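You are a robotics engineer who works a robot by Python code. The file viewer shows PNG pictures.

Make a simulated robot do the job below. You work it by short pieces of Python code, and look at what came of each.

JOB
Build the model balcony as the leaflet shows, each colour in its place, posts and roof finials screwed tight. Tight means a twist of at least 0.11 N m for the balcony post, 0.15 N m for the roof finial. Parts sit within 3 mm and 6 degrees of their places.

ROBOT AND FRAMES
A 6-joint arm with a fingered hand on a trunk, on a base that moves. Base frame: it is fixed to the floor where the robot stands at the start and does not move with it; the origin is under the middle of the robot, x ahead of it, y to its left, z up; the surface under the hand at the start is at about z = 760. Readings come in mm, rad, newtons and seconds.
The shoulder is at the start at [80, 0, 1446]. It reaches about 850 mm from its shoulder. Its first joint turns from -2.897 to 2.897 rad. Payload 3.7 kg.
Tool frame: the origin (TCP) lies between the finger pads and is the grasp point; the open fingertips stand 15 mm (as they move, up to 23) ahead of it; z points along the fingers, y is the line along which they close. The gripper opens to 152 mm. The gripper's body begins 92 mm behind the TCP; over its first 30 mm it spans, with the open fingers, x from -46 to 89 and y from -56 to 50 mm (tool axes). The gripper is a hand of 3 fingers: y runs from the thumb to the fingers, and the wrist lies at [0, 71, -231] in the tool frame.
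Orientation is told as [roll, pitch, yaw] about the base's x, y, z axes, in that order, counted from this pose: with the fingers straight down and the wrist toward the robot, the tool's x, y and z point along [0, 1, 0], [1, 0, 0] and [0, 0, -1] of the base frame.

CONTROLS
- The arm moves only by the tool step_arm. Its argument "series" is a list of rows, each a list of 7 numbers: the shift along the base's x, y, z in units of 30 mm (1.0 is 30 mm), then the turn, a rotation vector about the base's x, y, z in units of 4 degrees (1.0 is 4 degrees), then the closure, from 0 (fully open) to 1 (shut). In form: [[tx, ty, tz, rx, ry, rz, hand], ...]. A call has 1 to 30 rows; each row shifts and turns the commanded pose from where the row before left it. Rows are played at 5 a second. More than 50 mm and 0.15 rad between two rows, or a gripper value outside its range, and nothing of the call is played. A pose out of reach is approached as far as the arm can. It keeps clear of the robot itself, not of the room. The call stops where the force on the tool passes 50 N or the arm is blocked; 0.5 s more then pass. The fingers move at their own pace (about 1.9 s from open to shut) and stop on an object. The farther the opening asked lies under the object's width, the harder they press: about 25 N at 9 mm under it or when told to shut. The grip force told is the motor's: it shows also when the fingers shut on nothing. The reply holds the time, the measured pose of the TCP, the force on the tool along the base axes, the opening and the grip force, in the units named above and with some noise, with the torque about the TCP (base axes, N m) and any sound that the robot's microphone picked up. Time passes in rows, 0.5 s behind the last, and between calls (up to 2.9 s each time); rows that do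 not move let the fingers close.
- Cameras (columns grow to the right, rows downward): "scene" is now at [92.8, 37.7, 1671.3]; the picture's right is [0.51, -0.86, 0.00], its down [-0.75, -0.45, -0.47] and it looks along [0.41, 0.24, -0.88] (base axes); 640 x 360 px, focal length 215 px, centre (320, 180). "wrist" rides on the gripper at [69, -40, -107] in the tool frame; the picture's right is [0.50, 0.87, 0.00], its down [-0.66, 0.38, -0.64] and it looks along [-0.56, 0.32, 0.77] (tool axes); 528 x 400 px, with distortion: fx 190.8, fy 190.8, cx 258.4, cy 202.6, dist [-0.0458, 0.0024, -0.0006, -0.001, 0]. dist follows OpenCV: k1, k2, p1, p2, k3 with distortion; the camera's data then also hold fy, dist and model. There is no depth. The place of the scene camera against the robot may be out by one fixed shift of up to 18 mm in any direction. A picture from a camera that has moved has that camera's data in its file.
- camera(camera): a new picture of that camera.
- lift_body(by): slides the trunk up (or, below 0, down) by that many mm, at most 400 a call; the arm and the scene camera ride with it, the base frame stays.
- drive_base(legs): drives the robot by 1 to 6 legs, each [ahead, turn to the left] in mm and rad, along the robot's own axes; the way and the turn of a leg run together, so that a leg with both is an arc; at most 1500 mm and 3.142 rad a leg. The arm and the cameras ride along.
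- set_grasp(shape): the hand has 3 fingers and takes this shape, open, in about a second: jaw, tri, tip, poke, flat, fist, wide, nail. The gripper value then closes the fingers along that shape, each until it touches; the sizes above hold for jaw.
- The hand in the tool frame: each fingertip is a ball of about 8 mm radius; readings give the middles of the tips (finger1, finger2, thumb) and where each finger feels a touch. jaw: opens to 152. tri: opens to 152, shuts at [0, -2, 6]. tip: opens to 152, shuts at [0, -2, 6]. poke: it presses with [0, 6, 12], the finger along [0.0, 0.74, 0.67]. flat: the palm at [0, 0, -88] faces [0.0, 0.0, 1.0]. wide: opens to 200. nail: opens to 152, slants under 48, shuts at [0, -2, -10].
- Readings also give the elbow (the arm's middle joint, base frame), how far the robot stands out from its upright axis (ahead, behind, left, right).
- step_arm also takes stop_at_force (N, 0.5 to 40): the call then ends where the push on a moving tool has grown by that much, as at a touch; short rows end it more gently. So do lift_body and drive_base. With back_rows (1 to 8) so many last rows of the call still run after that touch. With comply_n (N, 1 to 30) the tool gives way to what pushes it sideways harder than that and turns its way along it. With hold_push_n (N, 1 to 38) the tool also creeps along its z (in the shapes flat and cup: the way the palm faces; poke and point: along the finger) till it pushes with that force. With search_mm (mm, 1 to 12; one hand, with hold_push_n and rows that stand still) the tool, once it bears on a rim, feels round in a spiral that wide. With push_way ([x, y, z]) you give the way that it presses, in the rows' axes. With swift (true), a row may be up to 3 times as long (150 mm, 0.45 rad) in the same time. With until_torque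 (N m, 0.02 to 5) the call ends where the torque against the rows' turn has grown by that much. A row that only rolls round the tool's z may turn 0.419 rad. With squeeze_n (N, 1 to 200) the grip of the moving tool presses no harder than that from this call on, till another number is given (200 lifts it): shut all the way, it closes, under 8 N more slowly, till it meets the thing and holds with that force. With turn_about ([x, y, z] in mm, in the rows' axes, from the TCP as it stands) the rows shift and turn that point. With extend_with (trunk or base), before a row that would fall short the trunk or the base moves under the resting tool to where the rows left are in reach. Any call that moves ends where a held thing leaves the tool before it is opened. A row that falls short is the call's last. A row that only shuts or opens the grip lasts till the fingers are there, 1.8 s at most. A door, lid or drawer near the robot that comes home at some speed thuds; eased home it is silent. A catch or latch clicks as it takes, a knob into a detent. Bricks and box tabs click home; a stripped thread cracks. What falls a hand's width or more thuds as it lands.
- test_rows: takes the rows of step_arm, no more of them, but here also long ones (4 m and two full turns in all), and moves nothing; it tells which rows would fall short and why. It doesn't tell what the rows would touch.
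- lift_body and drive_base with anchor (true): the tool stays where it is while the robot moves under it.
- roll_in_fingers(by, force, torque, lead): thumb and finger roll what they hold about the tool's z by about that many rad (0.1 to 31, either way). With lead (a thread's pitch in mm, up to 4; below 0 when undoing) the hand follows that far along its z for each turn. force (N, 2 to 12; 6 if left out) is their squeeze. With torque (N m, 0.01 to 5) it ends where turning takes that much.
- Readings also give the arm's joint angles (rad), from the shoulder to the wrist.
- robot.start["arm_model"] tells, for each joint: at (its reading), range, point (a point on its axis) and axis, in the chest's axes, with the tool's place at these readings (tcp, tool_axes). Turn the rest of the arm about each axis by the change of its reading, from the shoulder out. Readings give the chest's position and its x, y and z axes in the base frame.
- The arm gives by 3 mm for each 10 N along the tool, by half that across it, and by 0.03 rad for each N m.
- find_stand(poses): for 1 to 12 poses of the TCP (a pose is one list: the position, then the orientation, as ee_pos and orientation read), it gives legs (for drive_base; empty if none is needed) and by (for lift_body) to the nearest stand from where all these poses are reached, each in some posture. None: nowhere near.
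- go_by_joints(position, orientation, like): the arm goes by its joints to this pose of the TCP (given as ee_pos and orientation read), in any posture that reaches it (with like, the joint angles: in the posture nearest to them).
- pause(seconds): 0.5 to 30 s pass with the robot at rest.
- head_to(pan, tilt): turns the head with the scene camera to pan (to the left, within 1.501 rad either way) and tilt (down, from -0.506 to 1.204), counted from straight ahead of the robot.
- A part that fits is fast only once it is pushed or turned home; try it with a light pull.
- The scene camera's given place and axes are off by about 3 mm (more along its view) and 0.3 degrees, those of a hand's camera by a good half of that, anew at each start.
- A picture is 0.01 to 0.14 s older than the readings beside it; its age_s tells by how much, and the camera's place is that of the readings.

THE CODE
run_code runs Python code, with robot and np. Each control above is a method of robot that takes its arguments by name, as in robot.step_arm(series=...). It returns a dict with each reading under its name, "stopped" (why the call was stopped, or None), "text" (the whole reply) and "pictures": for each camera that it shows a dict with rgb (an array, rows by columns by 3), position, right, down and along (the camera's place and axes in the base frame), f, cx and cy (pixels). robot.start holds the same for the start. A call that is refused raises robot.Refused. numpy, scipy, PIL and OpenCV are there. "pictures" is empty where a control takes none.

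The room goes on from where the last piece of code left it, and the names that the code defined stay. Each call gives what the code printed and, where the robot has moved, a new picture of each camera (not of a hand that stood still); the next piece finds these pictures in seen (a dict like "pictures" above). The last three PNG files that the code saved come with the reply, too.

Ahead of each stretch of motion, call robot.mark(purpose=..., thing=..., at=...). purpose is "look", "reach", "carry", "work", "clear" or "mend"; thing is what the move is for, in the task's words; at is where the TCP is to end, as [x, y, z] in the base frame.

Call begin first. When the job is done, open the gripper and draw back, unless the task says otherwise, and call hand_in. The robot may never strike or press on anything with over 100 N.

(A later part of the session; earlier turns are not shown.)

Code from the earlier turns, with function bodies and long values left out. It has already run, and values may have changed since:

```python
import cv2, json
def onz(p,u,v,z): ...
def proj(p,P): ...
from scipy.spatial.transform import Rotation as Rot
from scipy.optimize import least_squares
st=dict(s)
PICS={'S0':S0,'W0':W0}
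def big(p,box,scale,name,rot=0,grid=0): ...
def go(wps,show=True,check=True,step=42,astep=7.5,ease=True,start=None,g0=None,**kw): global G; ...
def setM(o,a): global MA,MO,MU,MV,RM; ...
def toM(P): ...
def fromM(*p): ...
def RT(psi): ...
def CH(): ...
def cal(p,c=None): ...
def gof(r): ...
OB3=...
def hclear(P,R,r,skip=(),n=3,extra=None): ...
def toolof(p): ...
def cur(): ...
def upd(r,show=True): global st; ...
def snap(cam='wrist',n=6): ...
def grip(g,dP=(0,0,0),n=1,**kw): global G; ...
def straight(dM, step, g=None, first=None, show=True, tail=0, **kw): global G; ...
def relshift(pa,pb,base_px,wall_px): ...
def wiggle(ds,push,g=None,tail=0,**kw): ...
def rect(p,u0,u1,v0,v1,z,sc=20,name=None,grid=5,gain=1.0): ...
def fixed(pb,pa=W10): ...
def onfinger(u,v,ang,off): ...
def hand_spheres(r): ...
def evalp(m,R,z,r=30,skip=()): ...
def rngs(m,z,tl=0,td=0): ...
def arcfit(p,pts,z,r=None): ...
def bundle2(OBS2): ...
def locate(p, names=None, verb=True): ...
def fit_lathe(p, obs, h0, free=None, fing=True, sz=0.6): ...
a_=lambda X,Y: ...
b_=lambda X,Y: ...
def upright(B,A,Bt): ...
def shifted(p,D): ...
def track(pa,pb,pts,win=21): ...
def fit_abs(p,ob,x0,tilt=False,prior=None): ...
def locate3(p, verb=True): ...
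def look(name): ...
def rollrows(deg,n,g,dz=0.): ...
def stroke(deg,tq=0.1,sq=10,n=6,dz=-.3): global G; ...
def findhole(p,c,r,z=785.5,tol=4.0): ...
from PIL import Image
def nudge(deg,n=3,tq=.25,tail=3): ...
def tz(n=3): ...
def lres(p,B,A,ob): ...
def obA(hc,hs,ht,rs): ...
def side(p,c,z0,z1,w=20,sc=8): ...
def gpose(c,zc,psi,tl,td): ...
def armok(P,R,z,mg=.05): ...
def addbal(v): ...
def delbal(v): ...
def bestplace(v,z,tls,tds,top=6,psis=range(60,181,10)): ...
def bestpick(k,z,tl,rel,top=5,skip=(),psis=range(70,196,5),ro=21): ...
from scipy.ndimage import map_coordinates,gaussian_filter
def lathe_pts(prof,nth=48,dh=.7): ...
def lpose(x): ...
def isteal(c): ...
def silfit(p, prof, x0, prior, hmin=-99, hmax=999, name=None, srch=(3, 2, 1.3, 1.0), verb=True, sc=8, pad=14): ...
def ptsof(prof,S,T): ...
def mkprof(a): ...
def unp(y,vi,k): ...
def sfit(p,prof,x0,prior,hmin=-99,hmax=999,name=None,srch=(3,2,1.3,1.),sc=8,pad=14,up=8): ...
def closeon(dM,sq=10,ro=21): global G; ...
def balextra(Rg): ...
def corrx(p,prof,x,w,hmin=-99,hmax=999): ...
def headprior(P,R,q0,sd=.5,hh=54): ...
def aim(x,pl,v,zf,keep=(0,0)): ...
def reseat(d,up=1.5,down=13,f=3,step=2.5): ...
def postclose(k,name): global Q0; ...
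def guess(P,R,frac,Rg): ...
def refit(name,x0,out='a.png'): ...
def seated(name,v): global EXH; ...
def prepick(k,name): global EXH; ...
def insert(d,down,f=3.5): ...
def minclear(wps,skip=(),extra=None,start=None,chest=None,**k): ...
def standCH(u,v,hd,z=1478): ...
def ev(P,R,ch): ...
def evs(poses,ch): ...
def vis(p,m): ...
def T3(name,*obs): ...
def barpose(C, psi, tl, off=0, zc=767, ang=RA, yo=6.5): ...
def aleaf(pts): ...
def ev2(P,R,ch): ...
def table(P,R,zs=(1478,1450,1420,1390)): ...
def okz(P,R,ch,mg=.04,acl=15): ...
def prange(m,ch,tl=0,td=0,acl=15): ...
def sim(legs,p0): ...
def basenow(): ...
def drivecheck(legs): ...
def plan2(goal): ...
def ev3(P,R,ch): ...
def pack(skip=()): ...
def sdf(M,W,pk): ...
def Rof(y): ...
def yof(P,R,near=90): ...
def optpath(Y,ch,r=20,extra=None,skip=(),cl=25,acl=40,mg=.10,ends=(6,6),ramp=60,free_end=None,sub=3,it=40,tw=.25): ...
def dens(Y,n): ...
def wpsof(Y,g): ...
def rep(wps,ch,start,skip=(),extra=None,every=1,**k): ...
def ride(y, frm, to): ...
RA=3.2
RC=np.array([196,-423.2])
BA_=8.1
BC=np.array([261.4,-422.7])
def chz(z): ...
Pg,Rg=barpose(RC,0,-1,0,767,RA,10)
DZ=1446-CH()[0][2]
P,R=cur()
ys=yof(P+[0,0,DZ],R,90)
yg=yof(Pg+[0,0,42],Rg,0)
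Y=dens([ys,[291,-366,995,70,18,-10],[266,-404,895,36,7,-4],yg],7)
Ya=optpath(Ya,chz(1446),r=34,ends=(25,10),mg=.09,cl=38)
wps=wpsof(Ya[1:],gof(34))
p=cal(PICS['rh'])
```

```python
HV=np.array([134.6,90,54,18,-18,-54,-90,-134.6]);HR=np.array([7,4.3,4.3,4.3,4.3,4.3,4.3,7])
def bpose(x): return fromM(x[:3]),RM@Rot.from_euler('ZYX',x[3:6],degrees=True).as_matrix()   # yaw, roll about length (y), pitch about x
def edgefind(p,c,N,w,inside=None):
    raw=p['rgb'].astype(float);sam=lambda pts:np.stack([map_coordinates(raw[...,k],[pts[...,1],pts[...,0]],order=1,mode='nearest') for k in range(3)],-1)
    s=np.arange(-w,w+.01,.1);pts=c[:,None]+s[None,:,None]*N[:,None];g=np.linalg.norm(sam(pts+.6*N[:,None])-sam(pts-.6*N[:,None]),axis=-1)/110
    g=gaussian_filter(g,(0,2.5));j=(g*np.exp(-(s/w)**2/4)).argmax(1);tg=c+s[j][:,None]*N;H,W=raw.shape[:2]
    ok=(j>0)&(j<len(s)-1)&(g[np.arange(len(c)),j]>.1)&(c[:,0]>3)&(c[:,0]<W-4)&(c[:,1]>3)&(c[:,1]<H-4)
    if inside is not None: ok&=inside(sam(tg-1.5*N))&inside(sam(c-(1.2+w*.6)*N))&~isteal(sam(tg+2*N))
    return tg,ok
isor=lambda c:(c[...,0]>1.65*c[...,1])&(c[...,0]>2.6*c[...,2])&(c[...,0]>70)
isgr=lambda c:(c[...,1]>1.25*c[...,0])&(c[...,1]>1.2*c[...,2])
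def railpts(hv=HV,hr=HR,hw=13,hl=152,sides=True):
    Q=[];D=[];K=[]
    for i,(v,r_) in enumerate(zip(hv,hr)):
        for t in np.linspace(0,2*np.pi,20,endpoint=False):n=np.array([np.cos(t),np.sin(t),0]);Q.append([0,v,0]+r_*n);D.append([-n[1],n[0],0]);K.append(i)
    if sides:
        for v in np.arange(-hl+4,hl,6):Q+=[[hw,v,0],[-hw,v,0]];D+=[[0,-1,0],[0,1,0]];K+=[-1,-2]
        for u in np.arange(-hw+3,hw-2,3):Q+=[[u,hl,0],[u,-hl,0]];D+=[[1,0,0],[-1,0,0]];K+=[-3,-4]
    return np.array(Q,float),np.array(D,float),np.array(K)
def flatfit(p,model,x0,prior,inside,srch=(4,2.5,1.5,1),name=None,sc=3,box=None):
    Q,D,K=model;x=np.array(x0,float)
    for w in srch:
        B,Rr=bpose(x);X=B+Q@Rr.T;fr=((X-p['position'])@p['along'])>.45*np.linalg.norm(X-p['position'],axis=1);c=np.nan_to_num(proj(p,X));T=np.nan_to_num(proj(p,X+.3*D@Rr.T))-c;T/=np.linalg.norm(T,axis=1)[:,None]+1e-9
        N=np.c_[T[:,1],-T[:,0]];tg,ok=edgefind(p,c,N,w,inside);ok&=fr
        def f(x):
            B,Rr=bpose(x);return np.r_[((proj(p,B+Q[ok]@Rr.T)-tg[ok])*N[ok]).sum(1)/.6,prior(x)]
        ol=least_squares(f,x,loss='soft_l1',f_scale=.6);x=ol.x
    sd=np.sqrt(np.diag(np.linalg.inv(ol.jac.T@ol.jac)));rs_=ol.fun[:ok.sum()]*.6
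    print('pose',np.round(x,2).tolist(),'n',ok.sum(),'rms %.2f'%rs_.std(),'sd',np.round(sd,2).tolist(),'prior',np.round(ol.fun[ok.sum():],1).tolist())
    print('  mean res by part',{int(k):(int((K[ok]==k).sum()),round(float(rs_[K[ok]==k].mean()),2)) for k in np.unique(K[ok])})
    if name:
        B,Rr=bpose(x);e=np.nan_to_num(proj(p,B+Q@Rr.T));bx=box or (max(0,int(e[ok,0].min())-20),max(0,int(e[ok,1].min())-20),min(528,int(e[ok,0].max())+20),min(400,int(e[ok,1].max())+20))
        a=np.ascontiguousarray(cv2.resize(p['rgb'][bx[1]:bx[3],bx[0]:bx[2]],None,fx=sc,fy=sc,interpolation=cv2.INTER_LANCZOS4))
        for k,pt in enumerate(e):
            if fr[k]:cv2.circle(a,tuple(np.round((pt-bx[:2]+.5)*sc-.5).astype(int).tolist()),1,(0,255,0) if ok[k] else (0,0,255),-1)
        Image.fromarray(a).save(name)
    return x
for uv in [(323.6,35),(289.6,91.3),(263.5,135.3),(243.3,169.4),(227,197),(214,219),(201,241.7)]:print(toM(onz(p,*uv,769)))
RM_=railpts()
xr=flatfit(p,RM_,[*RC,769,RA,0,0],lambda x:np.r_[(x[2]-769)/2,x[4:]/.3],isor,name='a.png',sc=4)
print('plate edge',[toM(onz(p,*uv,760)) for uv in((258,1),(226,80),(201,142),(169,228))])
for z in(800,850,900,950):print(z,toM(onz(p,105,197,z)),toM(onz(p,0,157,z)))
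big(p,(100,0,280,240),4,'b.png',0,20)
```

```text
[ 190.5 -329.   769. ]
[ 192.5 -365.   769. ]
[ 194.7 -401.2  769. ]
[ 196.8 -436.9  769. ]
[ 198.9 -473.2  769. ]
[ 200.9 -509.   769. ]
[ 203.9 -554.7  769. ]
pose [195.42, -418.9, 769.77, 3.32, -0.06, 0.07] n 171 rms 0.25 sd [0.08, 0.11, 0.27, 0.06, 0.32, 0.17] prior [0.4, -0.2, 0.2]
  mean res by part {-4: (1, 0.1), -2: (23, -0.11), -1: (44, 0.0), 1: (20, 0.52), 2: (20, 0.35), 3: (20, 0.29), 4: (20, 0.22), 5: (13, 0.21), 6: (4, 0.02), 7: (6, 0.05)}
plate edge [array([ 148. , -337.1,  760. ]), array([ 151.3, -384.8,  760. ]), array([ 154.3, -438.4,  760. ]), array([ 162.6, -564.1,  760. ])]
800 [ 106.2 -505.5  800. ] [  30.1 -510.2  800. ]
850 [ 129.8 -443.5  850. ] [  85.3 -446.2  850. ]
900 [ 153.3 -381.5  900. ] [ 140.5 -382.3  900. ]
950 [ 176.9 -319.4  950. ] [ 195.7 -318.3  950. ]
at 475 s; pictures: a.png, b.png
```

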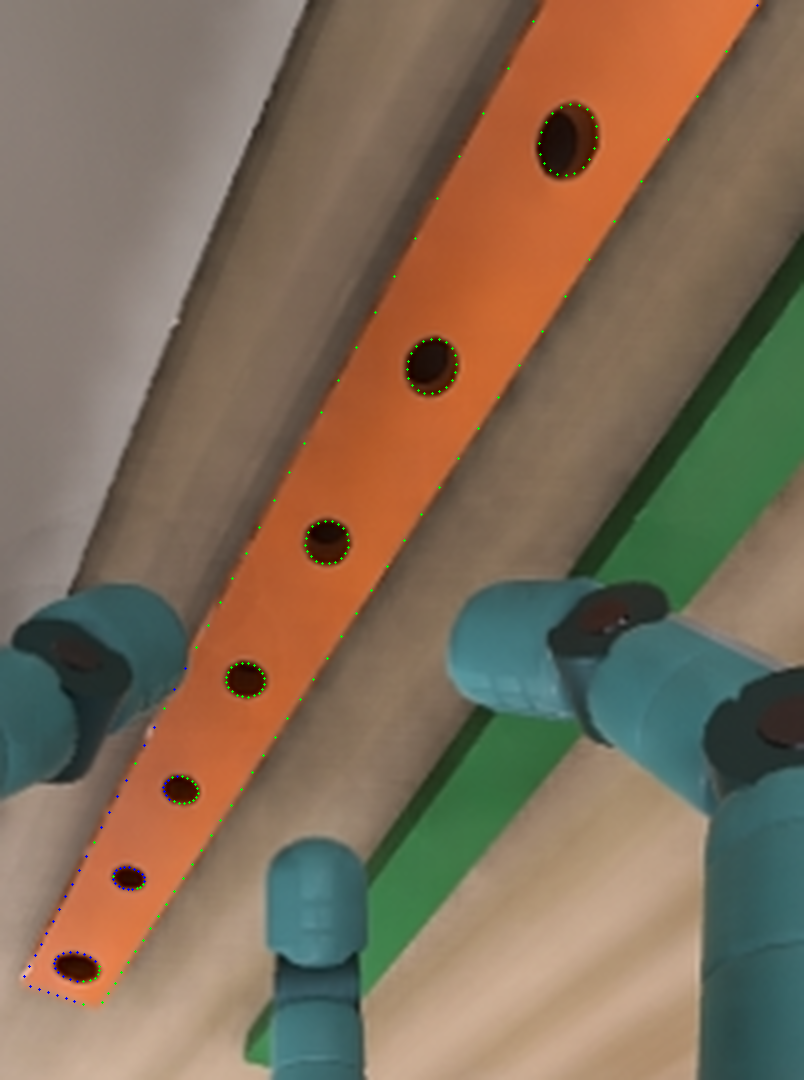

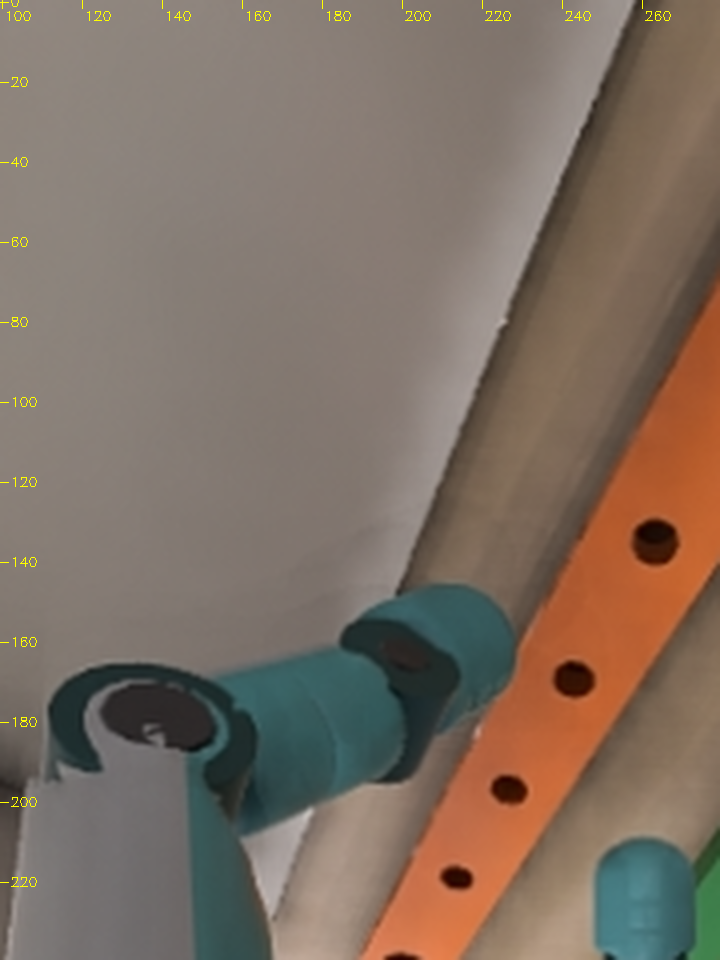

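```python
r=straight([0,0,-46],5,first=[-.8,3.2,0],stop_at_force=3)
print(st['chest position'],st['joint angles'])
PICS['rg']=snap();p=cal(PICS['rg'])
Image.fromarray(p['rgb']).resize((1320,1000),Image.LANCZOS).save('a.png')
```

```text
t 478.1 M [ 206.2 -421.9  775.5] F [-1.2  0.2  1.6] T [-0.01, -0.05, -0.05] w 50.3 gf 0.1 stop: stopped in row 11: the force on the tool changed by as much as was asked; the commanded pose now lies on the row's line, as far along as the tool got
    fingertips: [[30.2, 16.5, 6.5], [-28.3, 17.0, 5.9], [0.1, -34.4, 7.1]] | touch: [-, [-26.5, 20.6, 16.2], -] | stopped in row 11: the force on the tool changed by as much as was asked; the commanded pose now lies on the row's line, as far along as the tool got
[441.7, -120.4, 1444.9] [0.452, 0.49, 0.0, 0.59, -0.363, -1.705, -0.503]
at 478 s; pictures: scene, wrist, a.png
```

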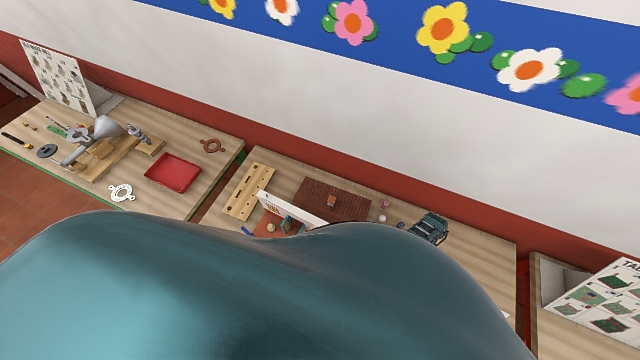

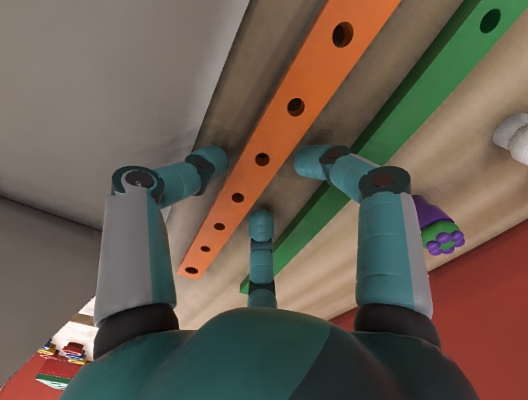

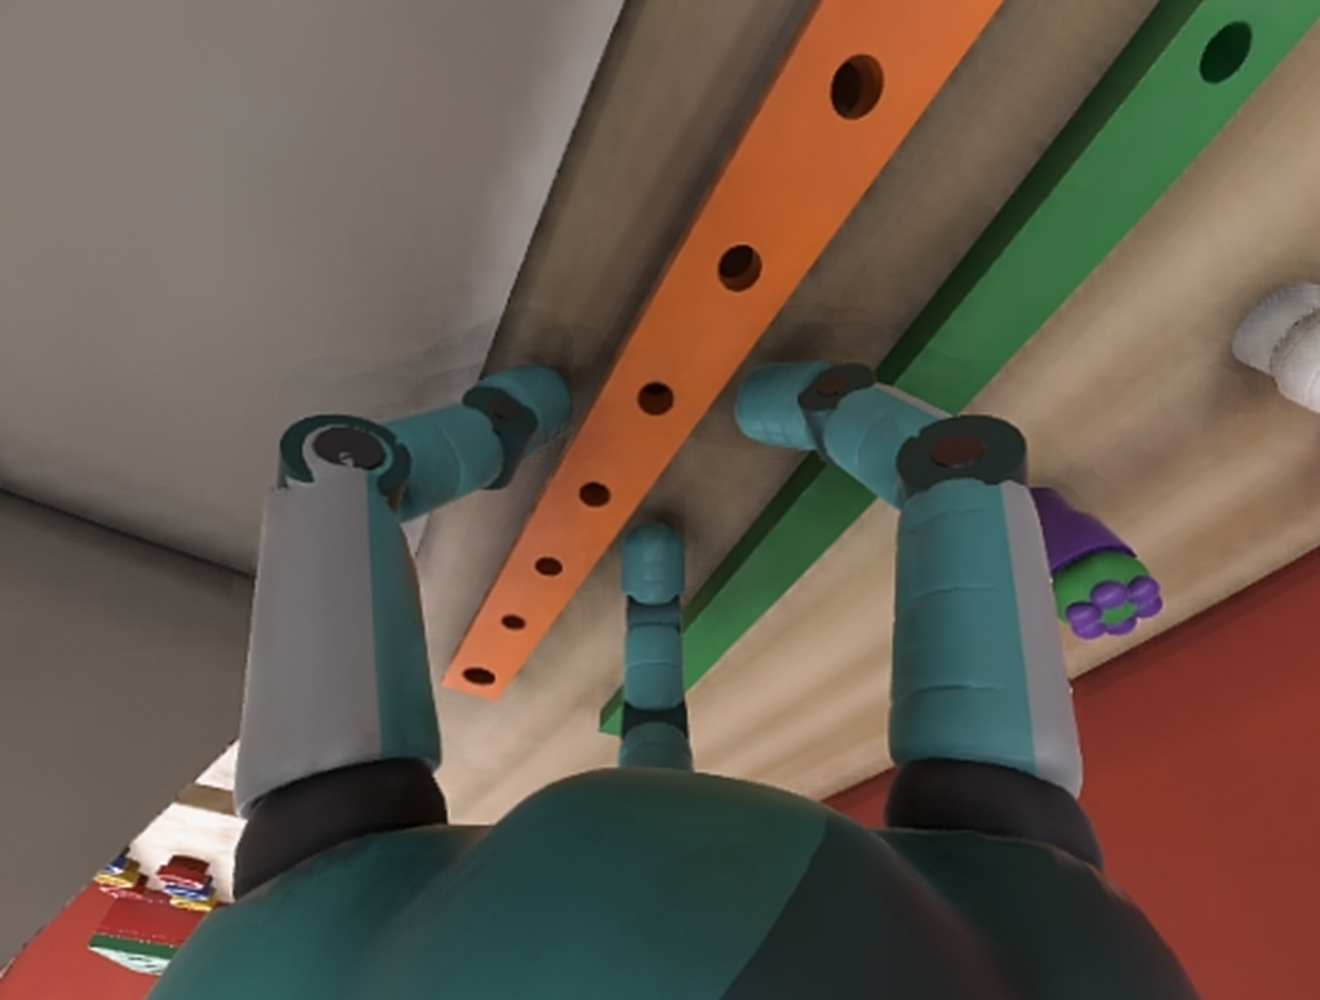

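```python
g34=gof(34)
r=upd(robot.step_arm(series=[[0,0,0,0,0,0,g34]]*3+[[0,0,0,0,0,0,1]],hold_push_n=5,squeeze_n=15));G=1
PICS['rc']=snap();p=cal(PICS['rc'])
xr=flatfit(p,RM_,[195.4,-419.5,769.5,3.3,0,0],lambda x:np.r_[(x[2]-769.5)/2,x[4:]/3],isor,name='a.png',sc=4,srch=(8,5,2.5,1.5,1))
P,R=toolof(PICS['rc']);B,Rr=bpose(xr);print('rail top centre in tool',R.T@(B-P))
```

```text
t 480.4 M [ 208.3 -422.1  775.9] F [ 1.6 -0.8  4.5] T [-0.08, -0.12, -0.01] w 33.3 gf 0.1 stop: None
    mean force: [0.13, 0.35, 4.26] | fingertips: [[17.5, 10.9, 5.3], [-15.8, 8.7, 7.4], [-0.2, -30.9, 5.7]] | touch: [-, [-14.2, 10.1, 14.1], [0.5, -24.4, 6.4]]
pose [196.69, -420.44, 770.31, 3.39, -0.58, 0.06] n 154 rms 0.26 sd [0.07, 0.11, 0.2, 0.06, 1.0, 0.16] prior [0.4, -0.2, 0.0]
  mean res by part {-2: (17, 0.08), -1: (38, 0.05), 1: (20, 0.6), 2: (20, 0.56), 3: (20, 0.32), 4: (20, 0.23), 5: (8, 0.17), 6: (7, 0.03), 7: (4, -0.16)}
rail top centre in tool [  2.4 -11.5   5.7]
at 480 s; pictures: scene, wrist, a.png
```

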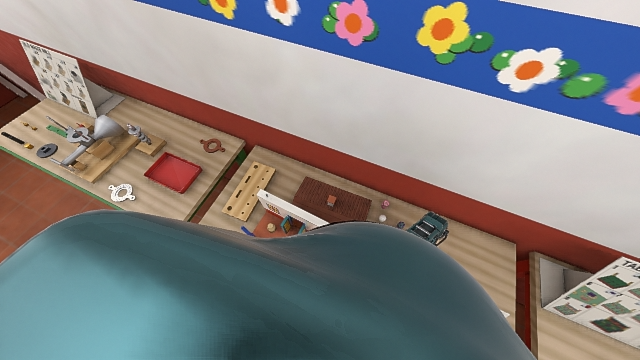

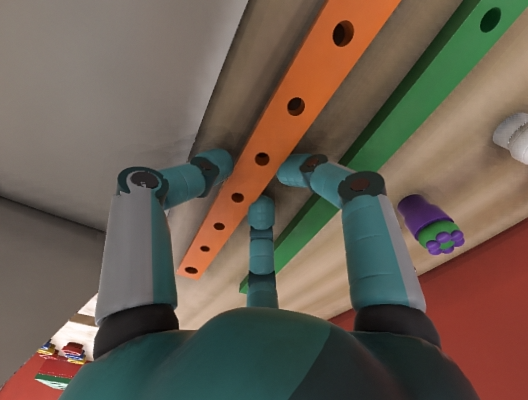

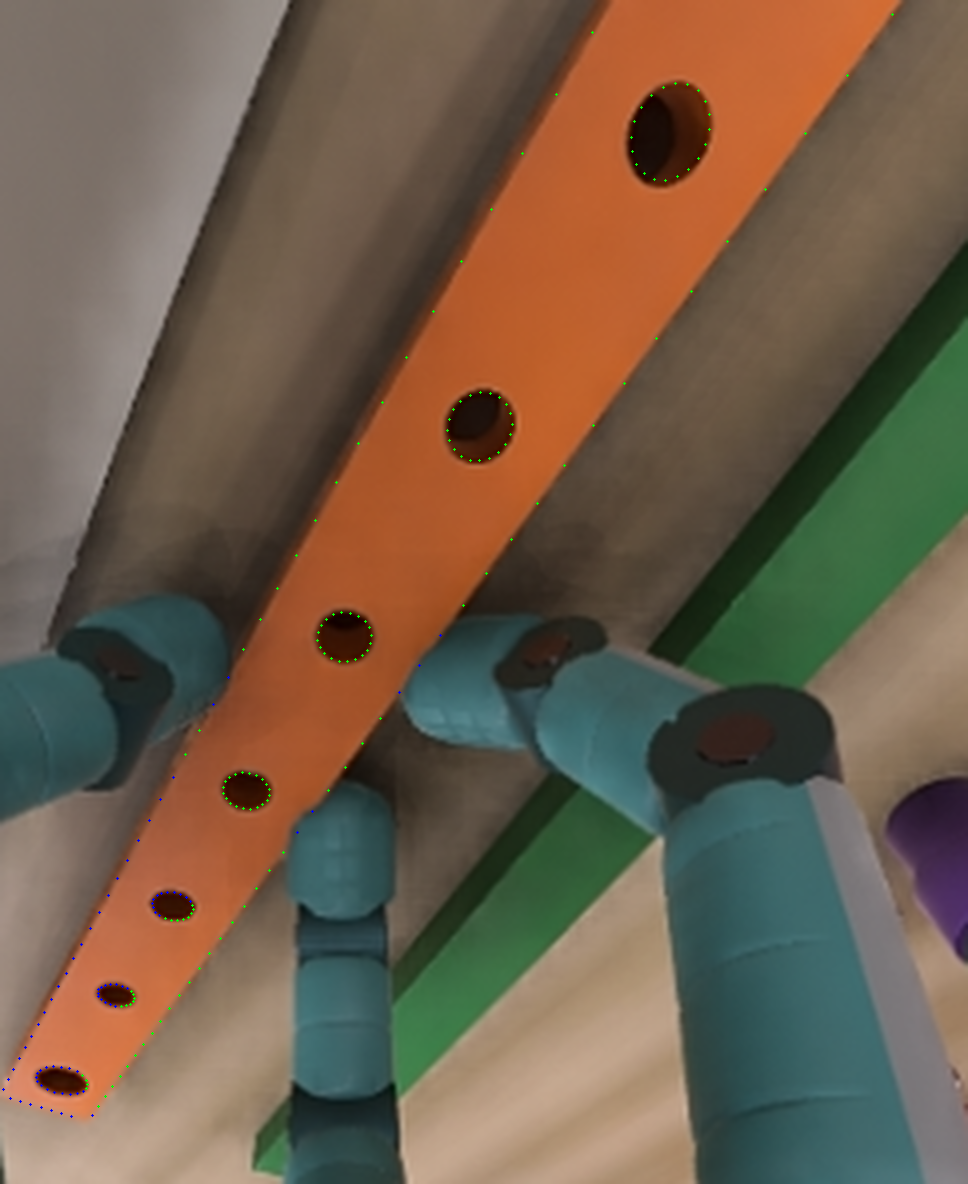

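```python
r=upd(robot.step_arm(series=[[0,0,0,0,0,0,1]]*2))
PICS['rc']=snap();p=cal(PICS['rc'])
HR=np.array([7.2,4.55,4.55,4.55,4.55,4.55,4.55,7.2]);HV=np.array([135,90,54,18,-18,-54,-90,-135]);RM_=railpts(HV,HR)
xr=flatfit(p,RM_,xr,lambda x:np.r_[(x[2]-769.5)/2,x[4:]/3],isor,name='a.png',sc=4,srch=(6,4,2.5,1.5,1))
P,R=toolof(PICS['rc']);B,Rr=bpose(xr);print('rail top centre in tool',R.T@(B-P))
```

```text
t 481.3 M [ 207.5 -424.   775. ] F [ 1.7 -1.4  5.4] T [-0.08, -0.07, 0.03] w 28.4 gf 15.1 stop: None
    mean force: [2.08, -1.74, 6.64] | fingertips: [[16.0, 8.9, 4.8], [-10.2, 5.6, 6.3], [-0.1, -31.9, 7.0]] | touch: [-, [-8.8, 4.1, 12.4], [0.5, -26.2, 6.3]]
pose [193.18, -419.42, 767.9, 3.02, -0.29, 0.13] n 155 rms 0.15 sd [0.06, 0.07, 0.16, 0.05, 0.95, 0.12] prior [-0.8, -0.1, 0.0]
  mean res by part {-4: (1, -0.01), -2: (15, 0.02), -1: (38, 0.02), 1: (20, 0.28), 2: (20, 0.22), 3: (20, 0.05), 4: (20, 0.11), 5: (9, -0.04), 6: (7, -0.03), 7: (5, -0.1)}
rail top centre in tool [  5.4 -13.9   7.3]
at 481 s; pictures: scene, wrist, a.png
```

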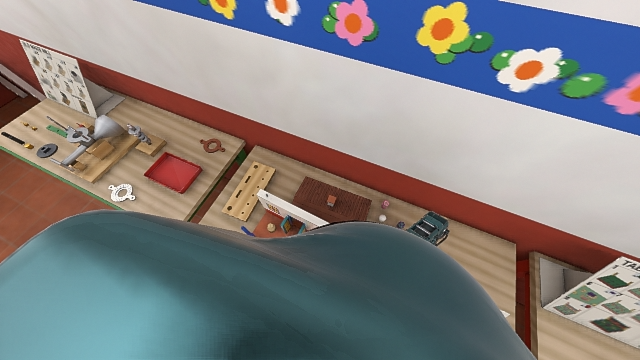

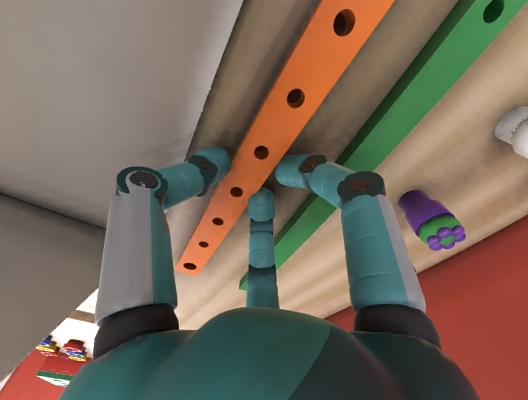

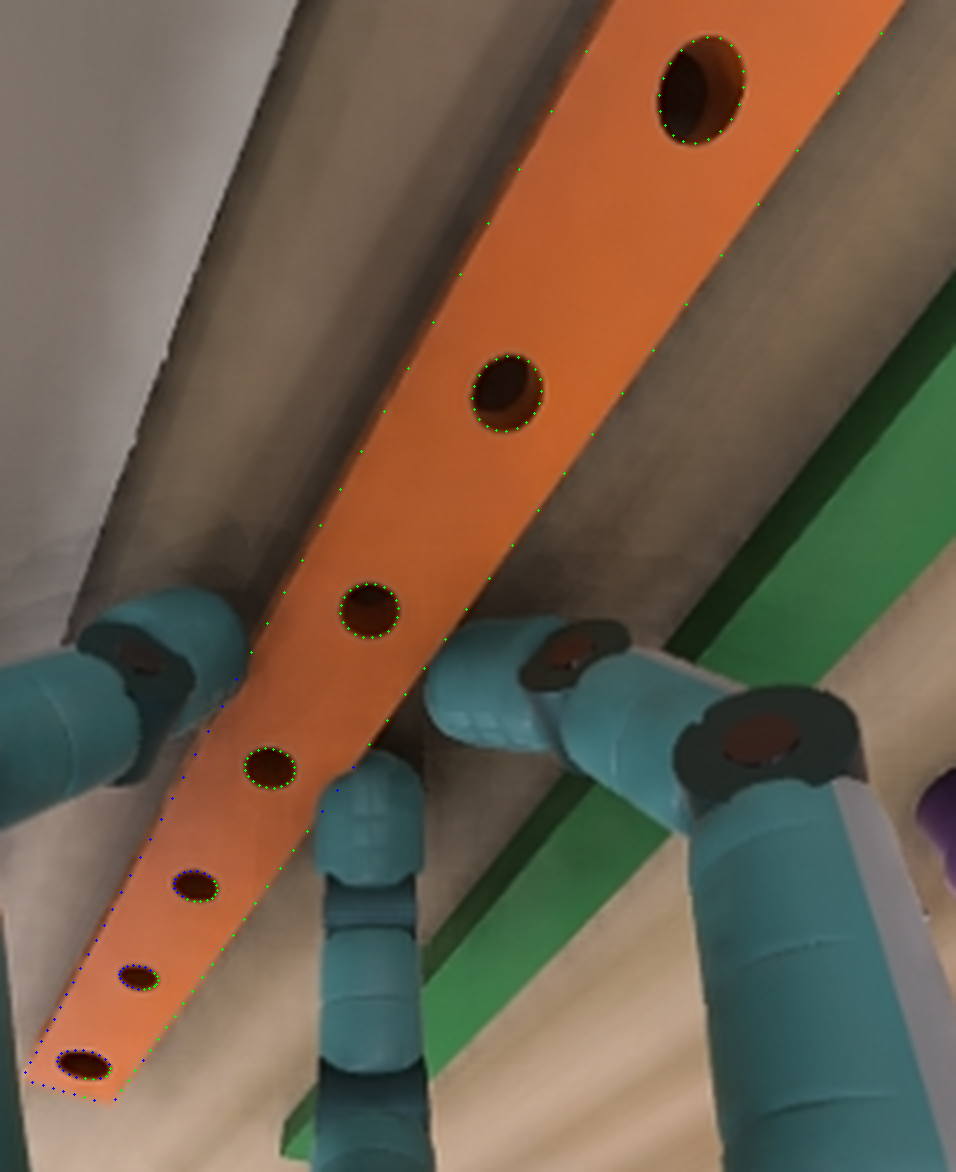

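```python
robot.mark(purpose='carry',thing='handrail',at=fromM(-8,0,852).round().tolist())
r=upd(robot.lift_body(by=32))
print(st['chest position'])
PICS['rl']=snap();p=cal(PICS['rl'])
xr=flatfit(p,RM_,xr+[0,0,30,0,0,0],lambda x:np.r_[(x[2]-799)/5,x[4:]/10],isor,name='a.png',sc=4,srch=(10,6,4,2.5,1.5,1))
P,R=toolof(PICS['rl']);B,Rr=bpose(xr);print('rail top centre in tool',R.T@(B-P))
```

```text
t 482.4 M [ 206.4 -420.9  805.5] F [0.6 0.4 0.1] T [0.03, 0.03, 0.03] w 29.3 gf 14.9 stop: None
    fingertips: [[6.4, 3.8, 0.7], [-5.3, 3.6, 4.5], [-0.1, -33.3, 7.5]] | touch: [[5.9, -1.2, 4.8], [-6.2, -1.6, 6.8], [0.3, -28.5, 6.3]]
[443.4, -119.0, 1477.5]
pose [190.25, -415.9, 799.83, 3.29, -3.55, -1.68] n 141 rms 0.27 sd [0.07, 0.07, 0.17, 0.07, 1.46, 0.12] prior [0.2, -0.4, -0.2]
  mean res by part {-4: (2, 0.01), -2: (14, -0.5), -1: (36, 0.05), 1: (20, 0.26), 2: (20, 0.15), 3: (20, 0.07), 4: (18, 0.1), 5: (6, 0.09), 7: (5, -0.13)}
rail top centre in tool [  5.8 -15.8   6. ]
at 482 s; pictures: scene, wrist, a.png
```

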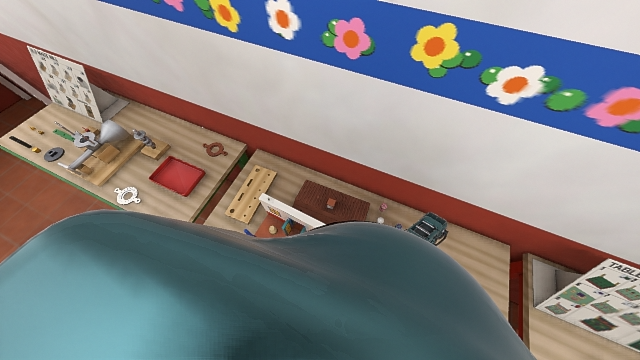

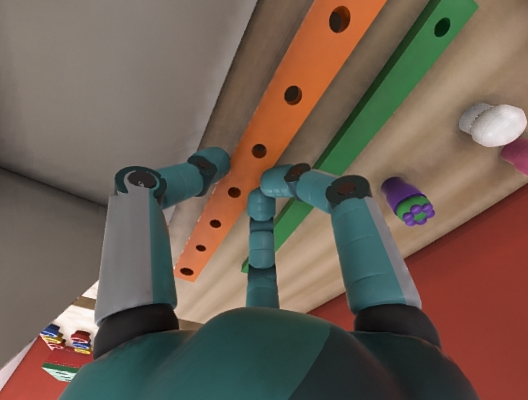

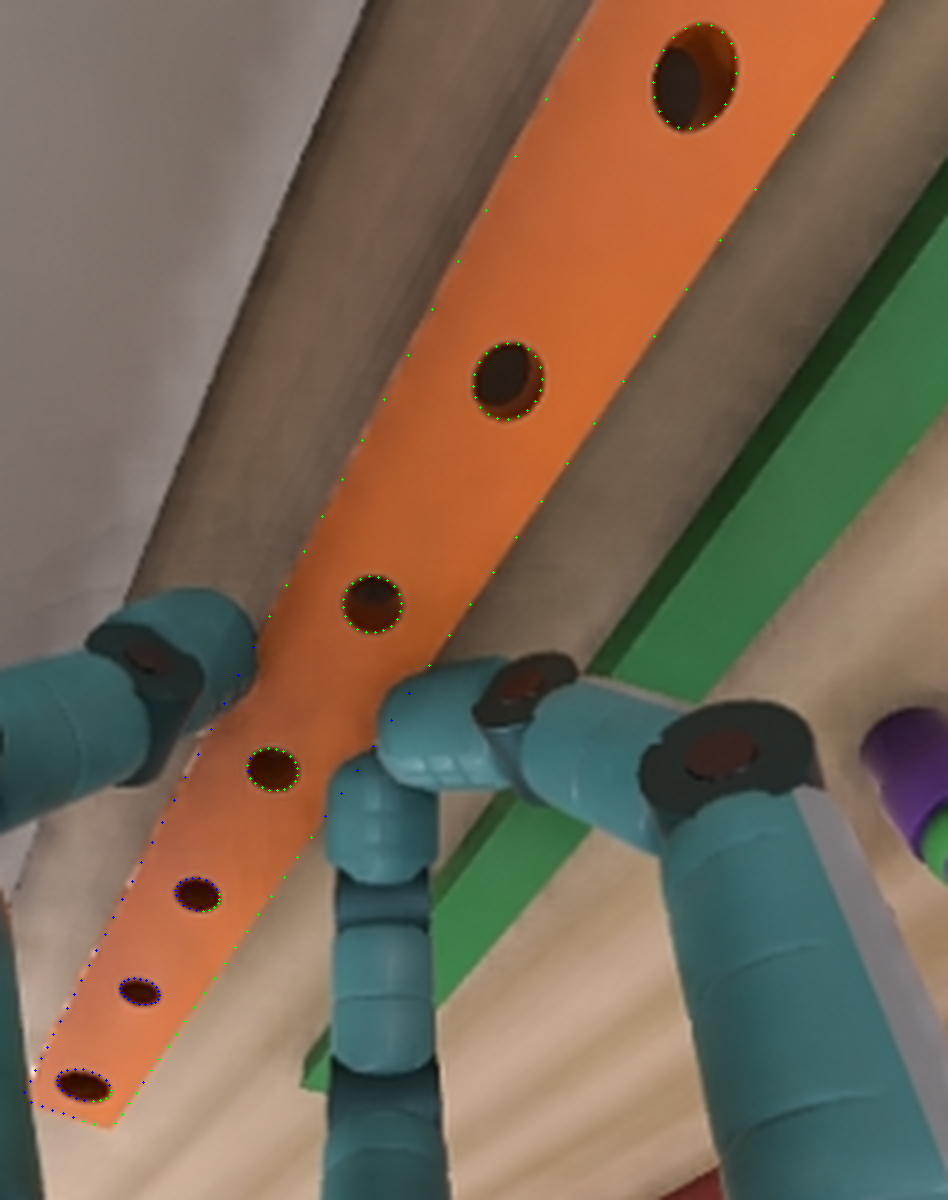

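```python
r=upd(robot.pause(seconds=3))
PICS['rl2']=snap();p=cal(PICS['rl2'])
xr=flatfit(p,RM_,xr,lambda x:np.r_[(x[2]-799)/5,x[4:]/10],isor,name='a.png',sc=4,srch=(6,4,2.5,1.5,1))
P,R=toolof(PICS['rl2']);B,Rr=bpose(xr);print('rail top centre in tool',R.T@(B-P))
print(np.abs(PICS['rl2']['rgb'].astype(float)-PICS['rl']['rgb'])[100:280,170:330].mean())
```

```text
t 485.4 M [ 206.2 -420.8  805.6] F [-0.4 -0.8 -0.5] T [-0.02, 0.01, -0.01] w 29.3 gf 14.5 stop: None
    mean force: [-0.18, -0.05, -0.66] | fingertips: [[6.4, 3.8, 0.7], [-5.3, 3.6, 4.5], [-0.1, -33.3, 7.5]] | touch: [[5.8, -0.4, 6.0], [-5.8, -0.5, 6.7], [0.4, -28.1, 6.0]]
pose [189.99, -415.79, 799.92, 3.29, -3.6, -1.68] n 142 rms 0.27 sd [0.07, 0.07, 0.17, 0.07, 1.47, 0.13] prior [0.2, -0.4, -0.2]
  mean res by part {-4: (2, -0.03), -2: (15, -0.41), -1: (36, 0.05), 1: (20, 0.28), 2: (20, 0.17), 3: (20, 0.08), 4: (19, 0.09), 5: (6, 0.08), 7: (4, -0.16)}
rail top centre in tool [  5.9 -15.8   6. ]
2.792337962962963
at 485 s; pictures: scene, wrist, a.png
```

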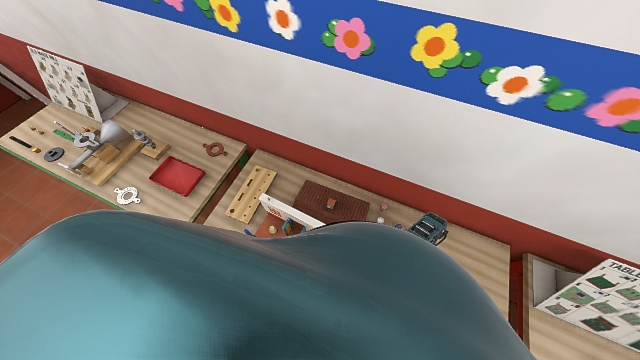

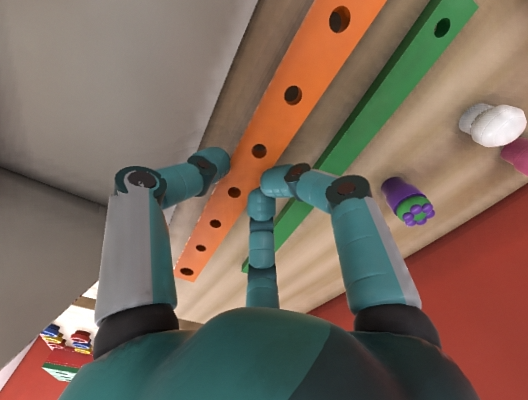

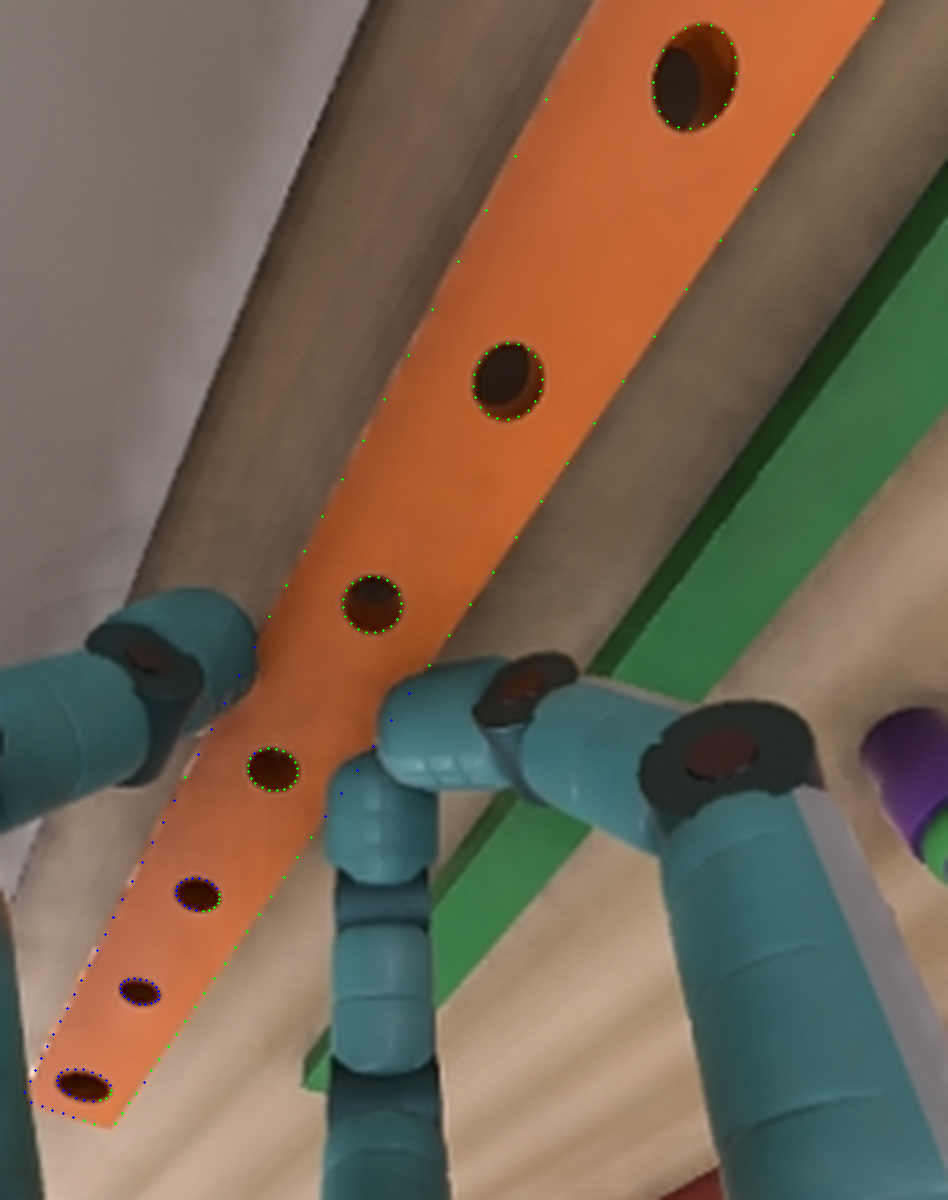

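```python
robot.mark(purpose='mend',thing='handrail',at=fromM(213,-418,774).round().tolist())
P,R=cur()
print(ev3(fromM(214,-420,774),RT(3.3),chz(1440)),ev3(fromM(214,-420,811),RT(3.3),chz(1477.5)))
r=go([(P+RM@[9,2,5],RT(3.3),1)],step=10,ease=False)
r=upd(robot.lift_body(by=-38,stop_at_force=3));print(st['chest position'])
r=grip(gof(35),n=0)
PICS['rg2']=snap();p=cal(PICS['rg2'])
xr=flatfit(p,RM_,[200,-414,769.5,3.3,0,0],lambda x:np.r_[(x[2]-769.5)/2,x[4:]/.5],isor,name='a.png',sc=4,srch=(10,6,4,2.5,1.5,1))
P,R=toolof(PICS['rg2']);B,Rr=bpose(xr);print('rail top centre in tool',R.T@(B-P),np.degrees((R[:,2]@RM)[:2]))
```

```text
0.18/e251/l49 0.17/e252/l78
t 486.3 M [ 215.1 -419.6  810.7] F [-0.2 -0.2  0.6] T [-0.01, -0.01, -0.03] w 29.3 gf 15.5 stop: None
    fingertips: [[6.4, 3.8, 0.7], [-5.3, 3.6, 4.5], [-0.1, -33.3, 7.5]] | touch: [[5.4, -1.5, 6.3], [-5.6, -0.4, 6.9], [-0.8, -28.4, 5.7]]
t 489.4 M [ 214.5 -419.7  775.1] F [-0.3  0.8  0.8] T [0.04, 0.0, 0.0] w 29.4 gf 14.9 stop: the force on the tool changed by as much as was asked; the commanded pose is now the measured one
    fingertips: [[6.4, 3.8, 0.7], [-5.3, 3.6, 4.5], [-0.1, -33.3, 7.5]] | touch: [[5.2, -1.0, 5.9], [-4.8, -1.3, 6.9], [0.4, -27.9, 5.7]] | stopped: the force on the tool changed by as much as was asked; the commanded pose is now the measured one
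[443.3, -118.9, 1440.5]
t 490.9 M [ 214.3 -419.7  775.1] F [ 0.5 -0.5 -0.1] T [0.0, 0.0, -0.01] w 56.5 gf 0.1 stop: None
    mean force: [0.07, 0.32, 0.22] | fingertips: [[30.2, 16.7, 6.5], [-30.1, 17.8, 6.1], [-0.4, -39.0, 6.3]]
pose [197.61, -415.36, 769.31, 2.63, -0.18, 0.06] n 153 rms 0.16 sd [0.06, 0.07, 0.15, 0.06, 0.53, 0.15] prior [-0.1, -0.4, 0.1]
  mean res by part {-2: (19, -0.08), -1: (39, 0.0), 1: (20, 0.3), 2: (20, 0.21), 3: (20, 0.07), 4: (20, 0.11), 5: (9, 0.03), 6: (6, -0.02)}
rail top centre in tool [  5.3 -16.3   5.9] [-0.4 -0.1]
at 491 s; pictures: scene, wrist, a.png
```

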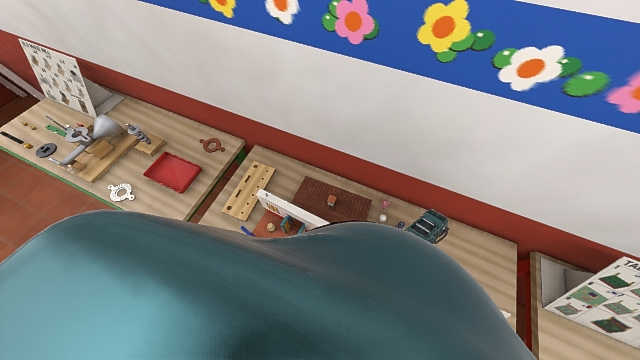

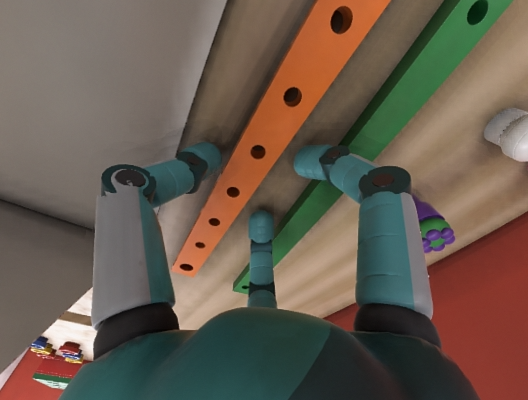

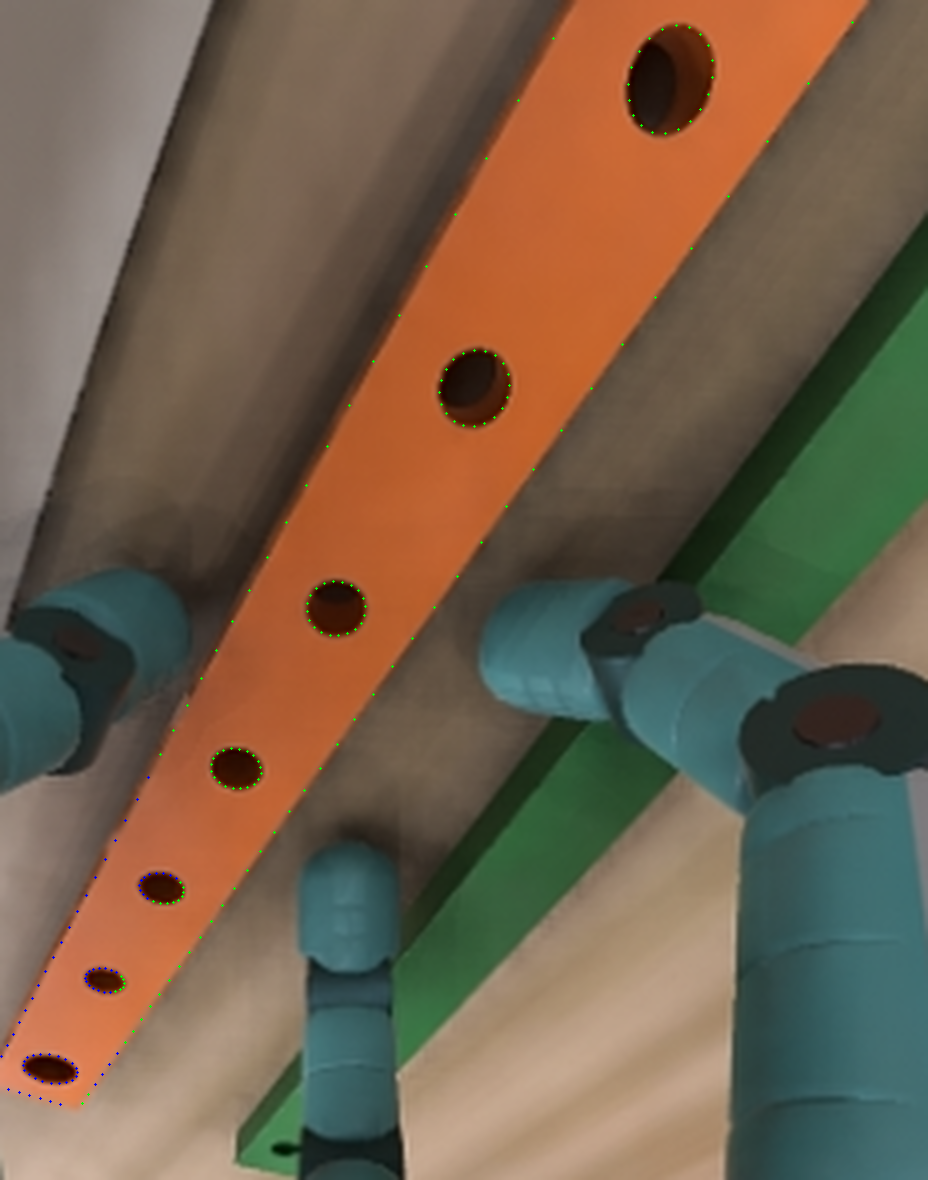

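```python
P,R=cur()
r=go([(P+R@[5.0,-9.6,0],RT(2.7),gof(31))],step=8,ease=False,g0=gof(32))
r=upd(robot.step_arm(series=[[0,0,0,0,0,0,gof(31)]]*2,hold_push_n=4))
GB=gof(20)
r=upd(robot.step_arm(series=[[0,0,0,0,0,0,GB]]*2,squeeze_n=14));G=GB
PICS['rc2']=snap();p=cal(PICS['rc2'])
xr=flatfit(p,RM_,xr,lambda x:np.r_[(x[2]-769.5)/2,x[4:]/3],isor,name='a.png',sc=4,srch=(6,4,2.5,1.5,1))
P,R=toolof(PICS['rc2']);B,Rr=bpose(xr);print('rail top centre in tool',R.T@(B-P),np.degrees((R[:,2]@RM)[:2]))
```

```text
t 491.9 M [ 203.7 -414.5  775.2] F [-0.2  0.2  2.8] T [-0.07, -0.04, 0.0] w 46.3 gf 0.1 stop: None
    fingertips: [[28.2, 16.1, 6.2], [-26.6, 15.5, 5.9], [0.2, -32.0, 5.6]] | touch: [-, [-27.0, 13.8, 16.0], -]
t 492.6 M [ 205.6 -415.2  775.1] F [ 0.5 -0.2  2. ] T [-0.05, -0.07, 0.0] w 45.4 gf 0.1 stop: None
    mean force: [0.44, -0.21, 1.62] | fingertips: [[28.2, 16.1, 6.2], [-27.9, 16.1, 5.7], [0.3, -31.1, 5.7]] | touch: [[26.9, 15.5, 16.1], [-27.9, 14.8, 16.6], -]
t 493.9 M [ 205.3 -414.1  774.2] F [0.4 0.1 3.4] T [0.01, 0.09, -0.04] w 36.0 gf 14.6 stop: None
    mean force: [0.33, -0.25, 2.85] | fingertips: [[16.4, 9.8, 3.6], [-17.7, 9.3, 2.6], [0.2, -27.2, 5.8]] | touch: [[16.9, 3.7, 5.8], [-16.7, 3.9, 5.8], [-0.3, -23.1, 7.8]]
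pose [195.31, -413.55, 769.49, 2.88, -2.35, 0.03] n 143 rms 0.14 sd [0.08, 0.07, 0.17, 0.07, 0.97, 0.19] prior [-0.0, -0.8, 0.0]
  mean res by part {-2: (15, 0.01), -1: (36, 0.0), 1: (20, 0.26), 2: (20, 0.17), 3: (20, 0.08), 4: (20, 0.05), 5: (6, 0.01), 6: (4, -0.12), 7: (2, -0.25)}
rail top centre in tool [  1.  -10.    4.8] [-0.   0.2]
at 494 s; pictures: scene, wrist, a.png
```

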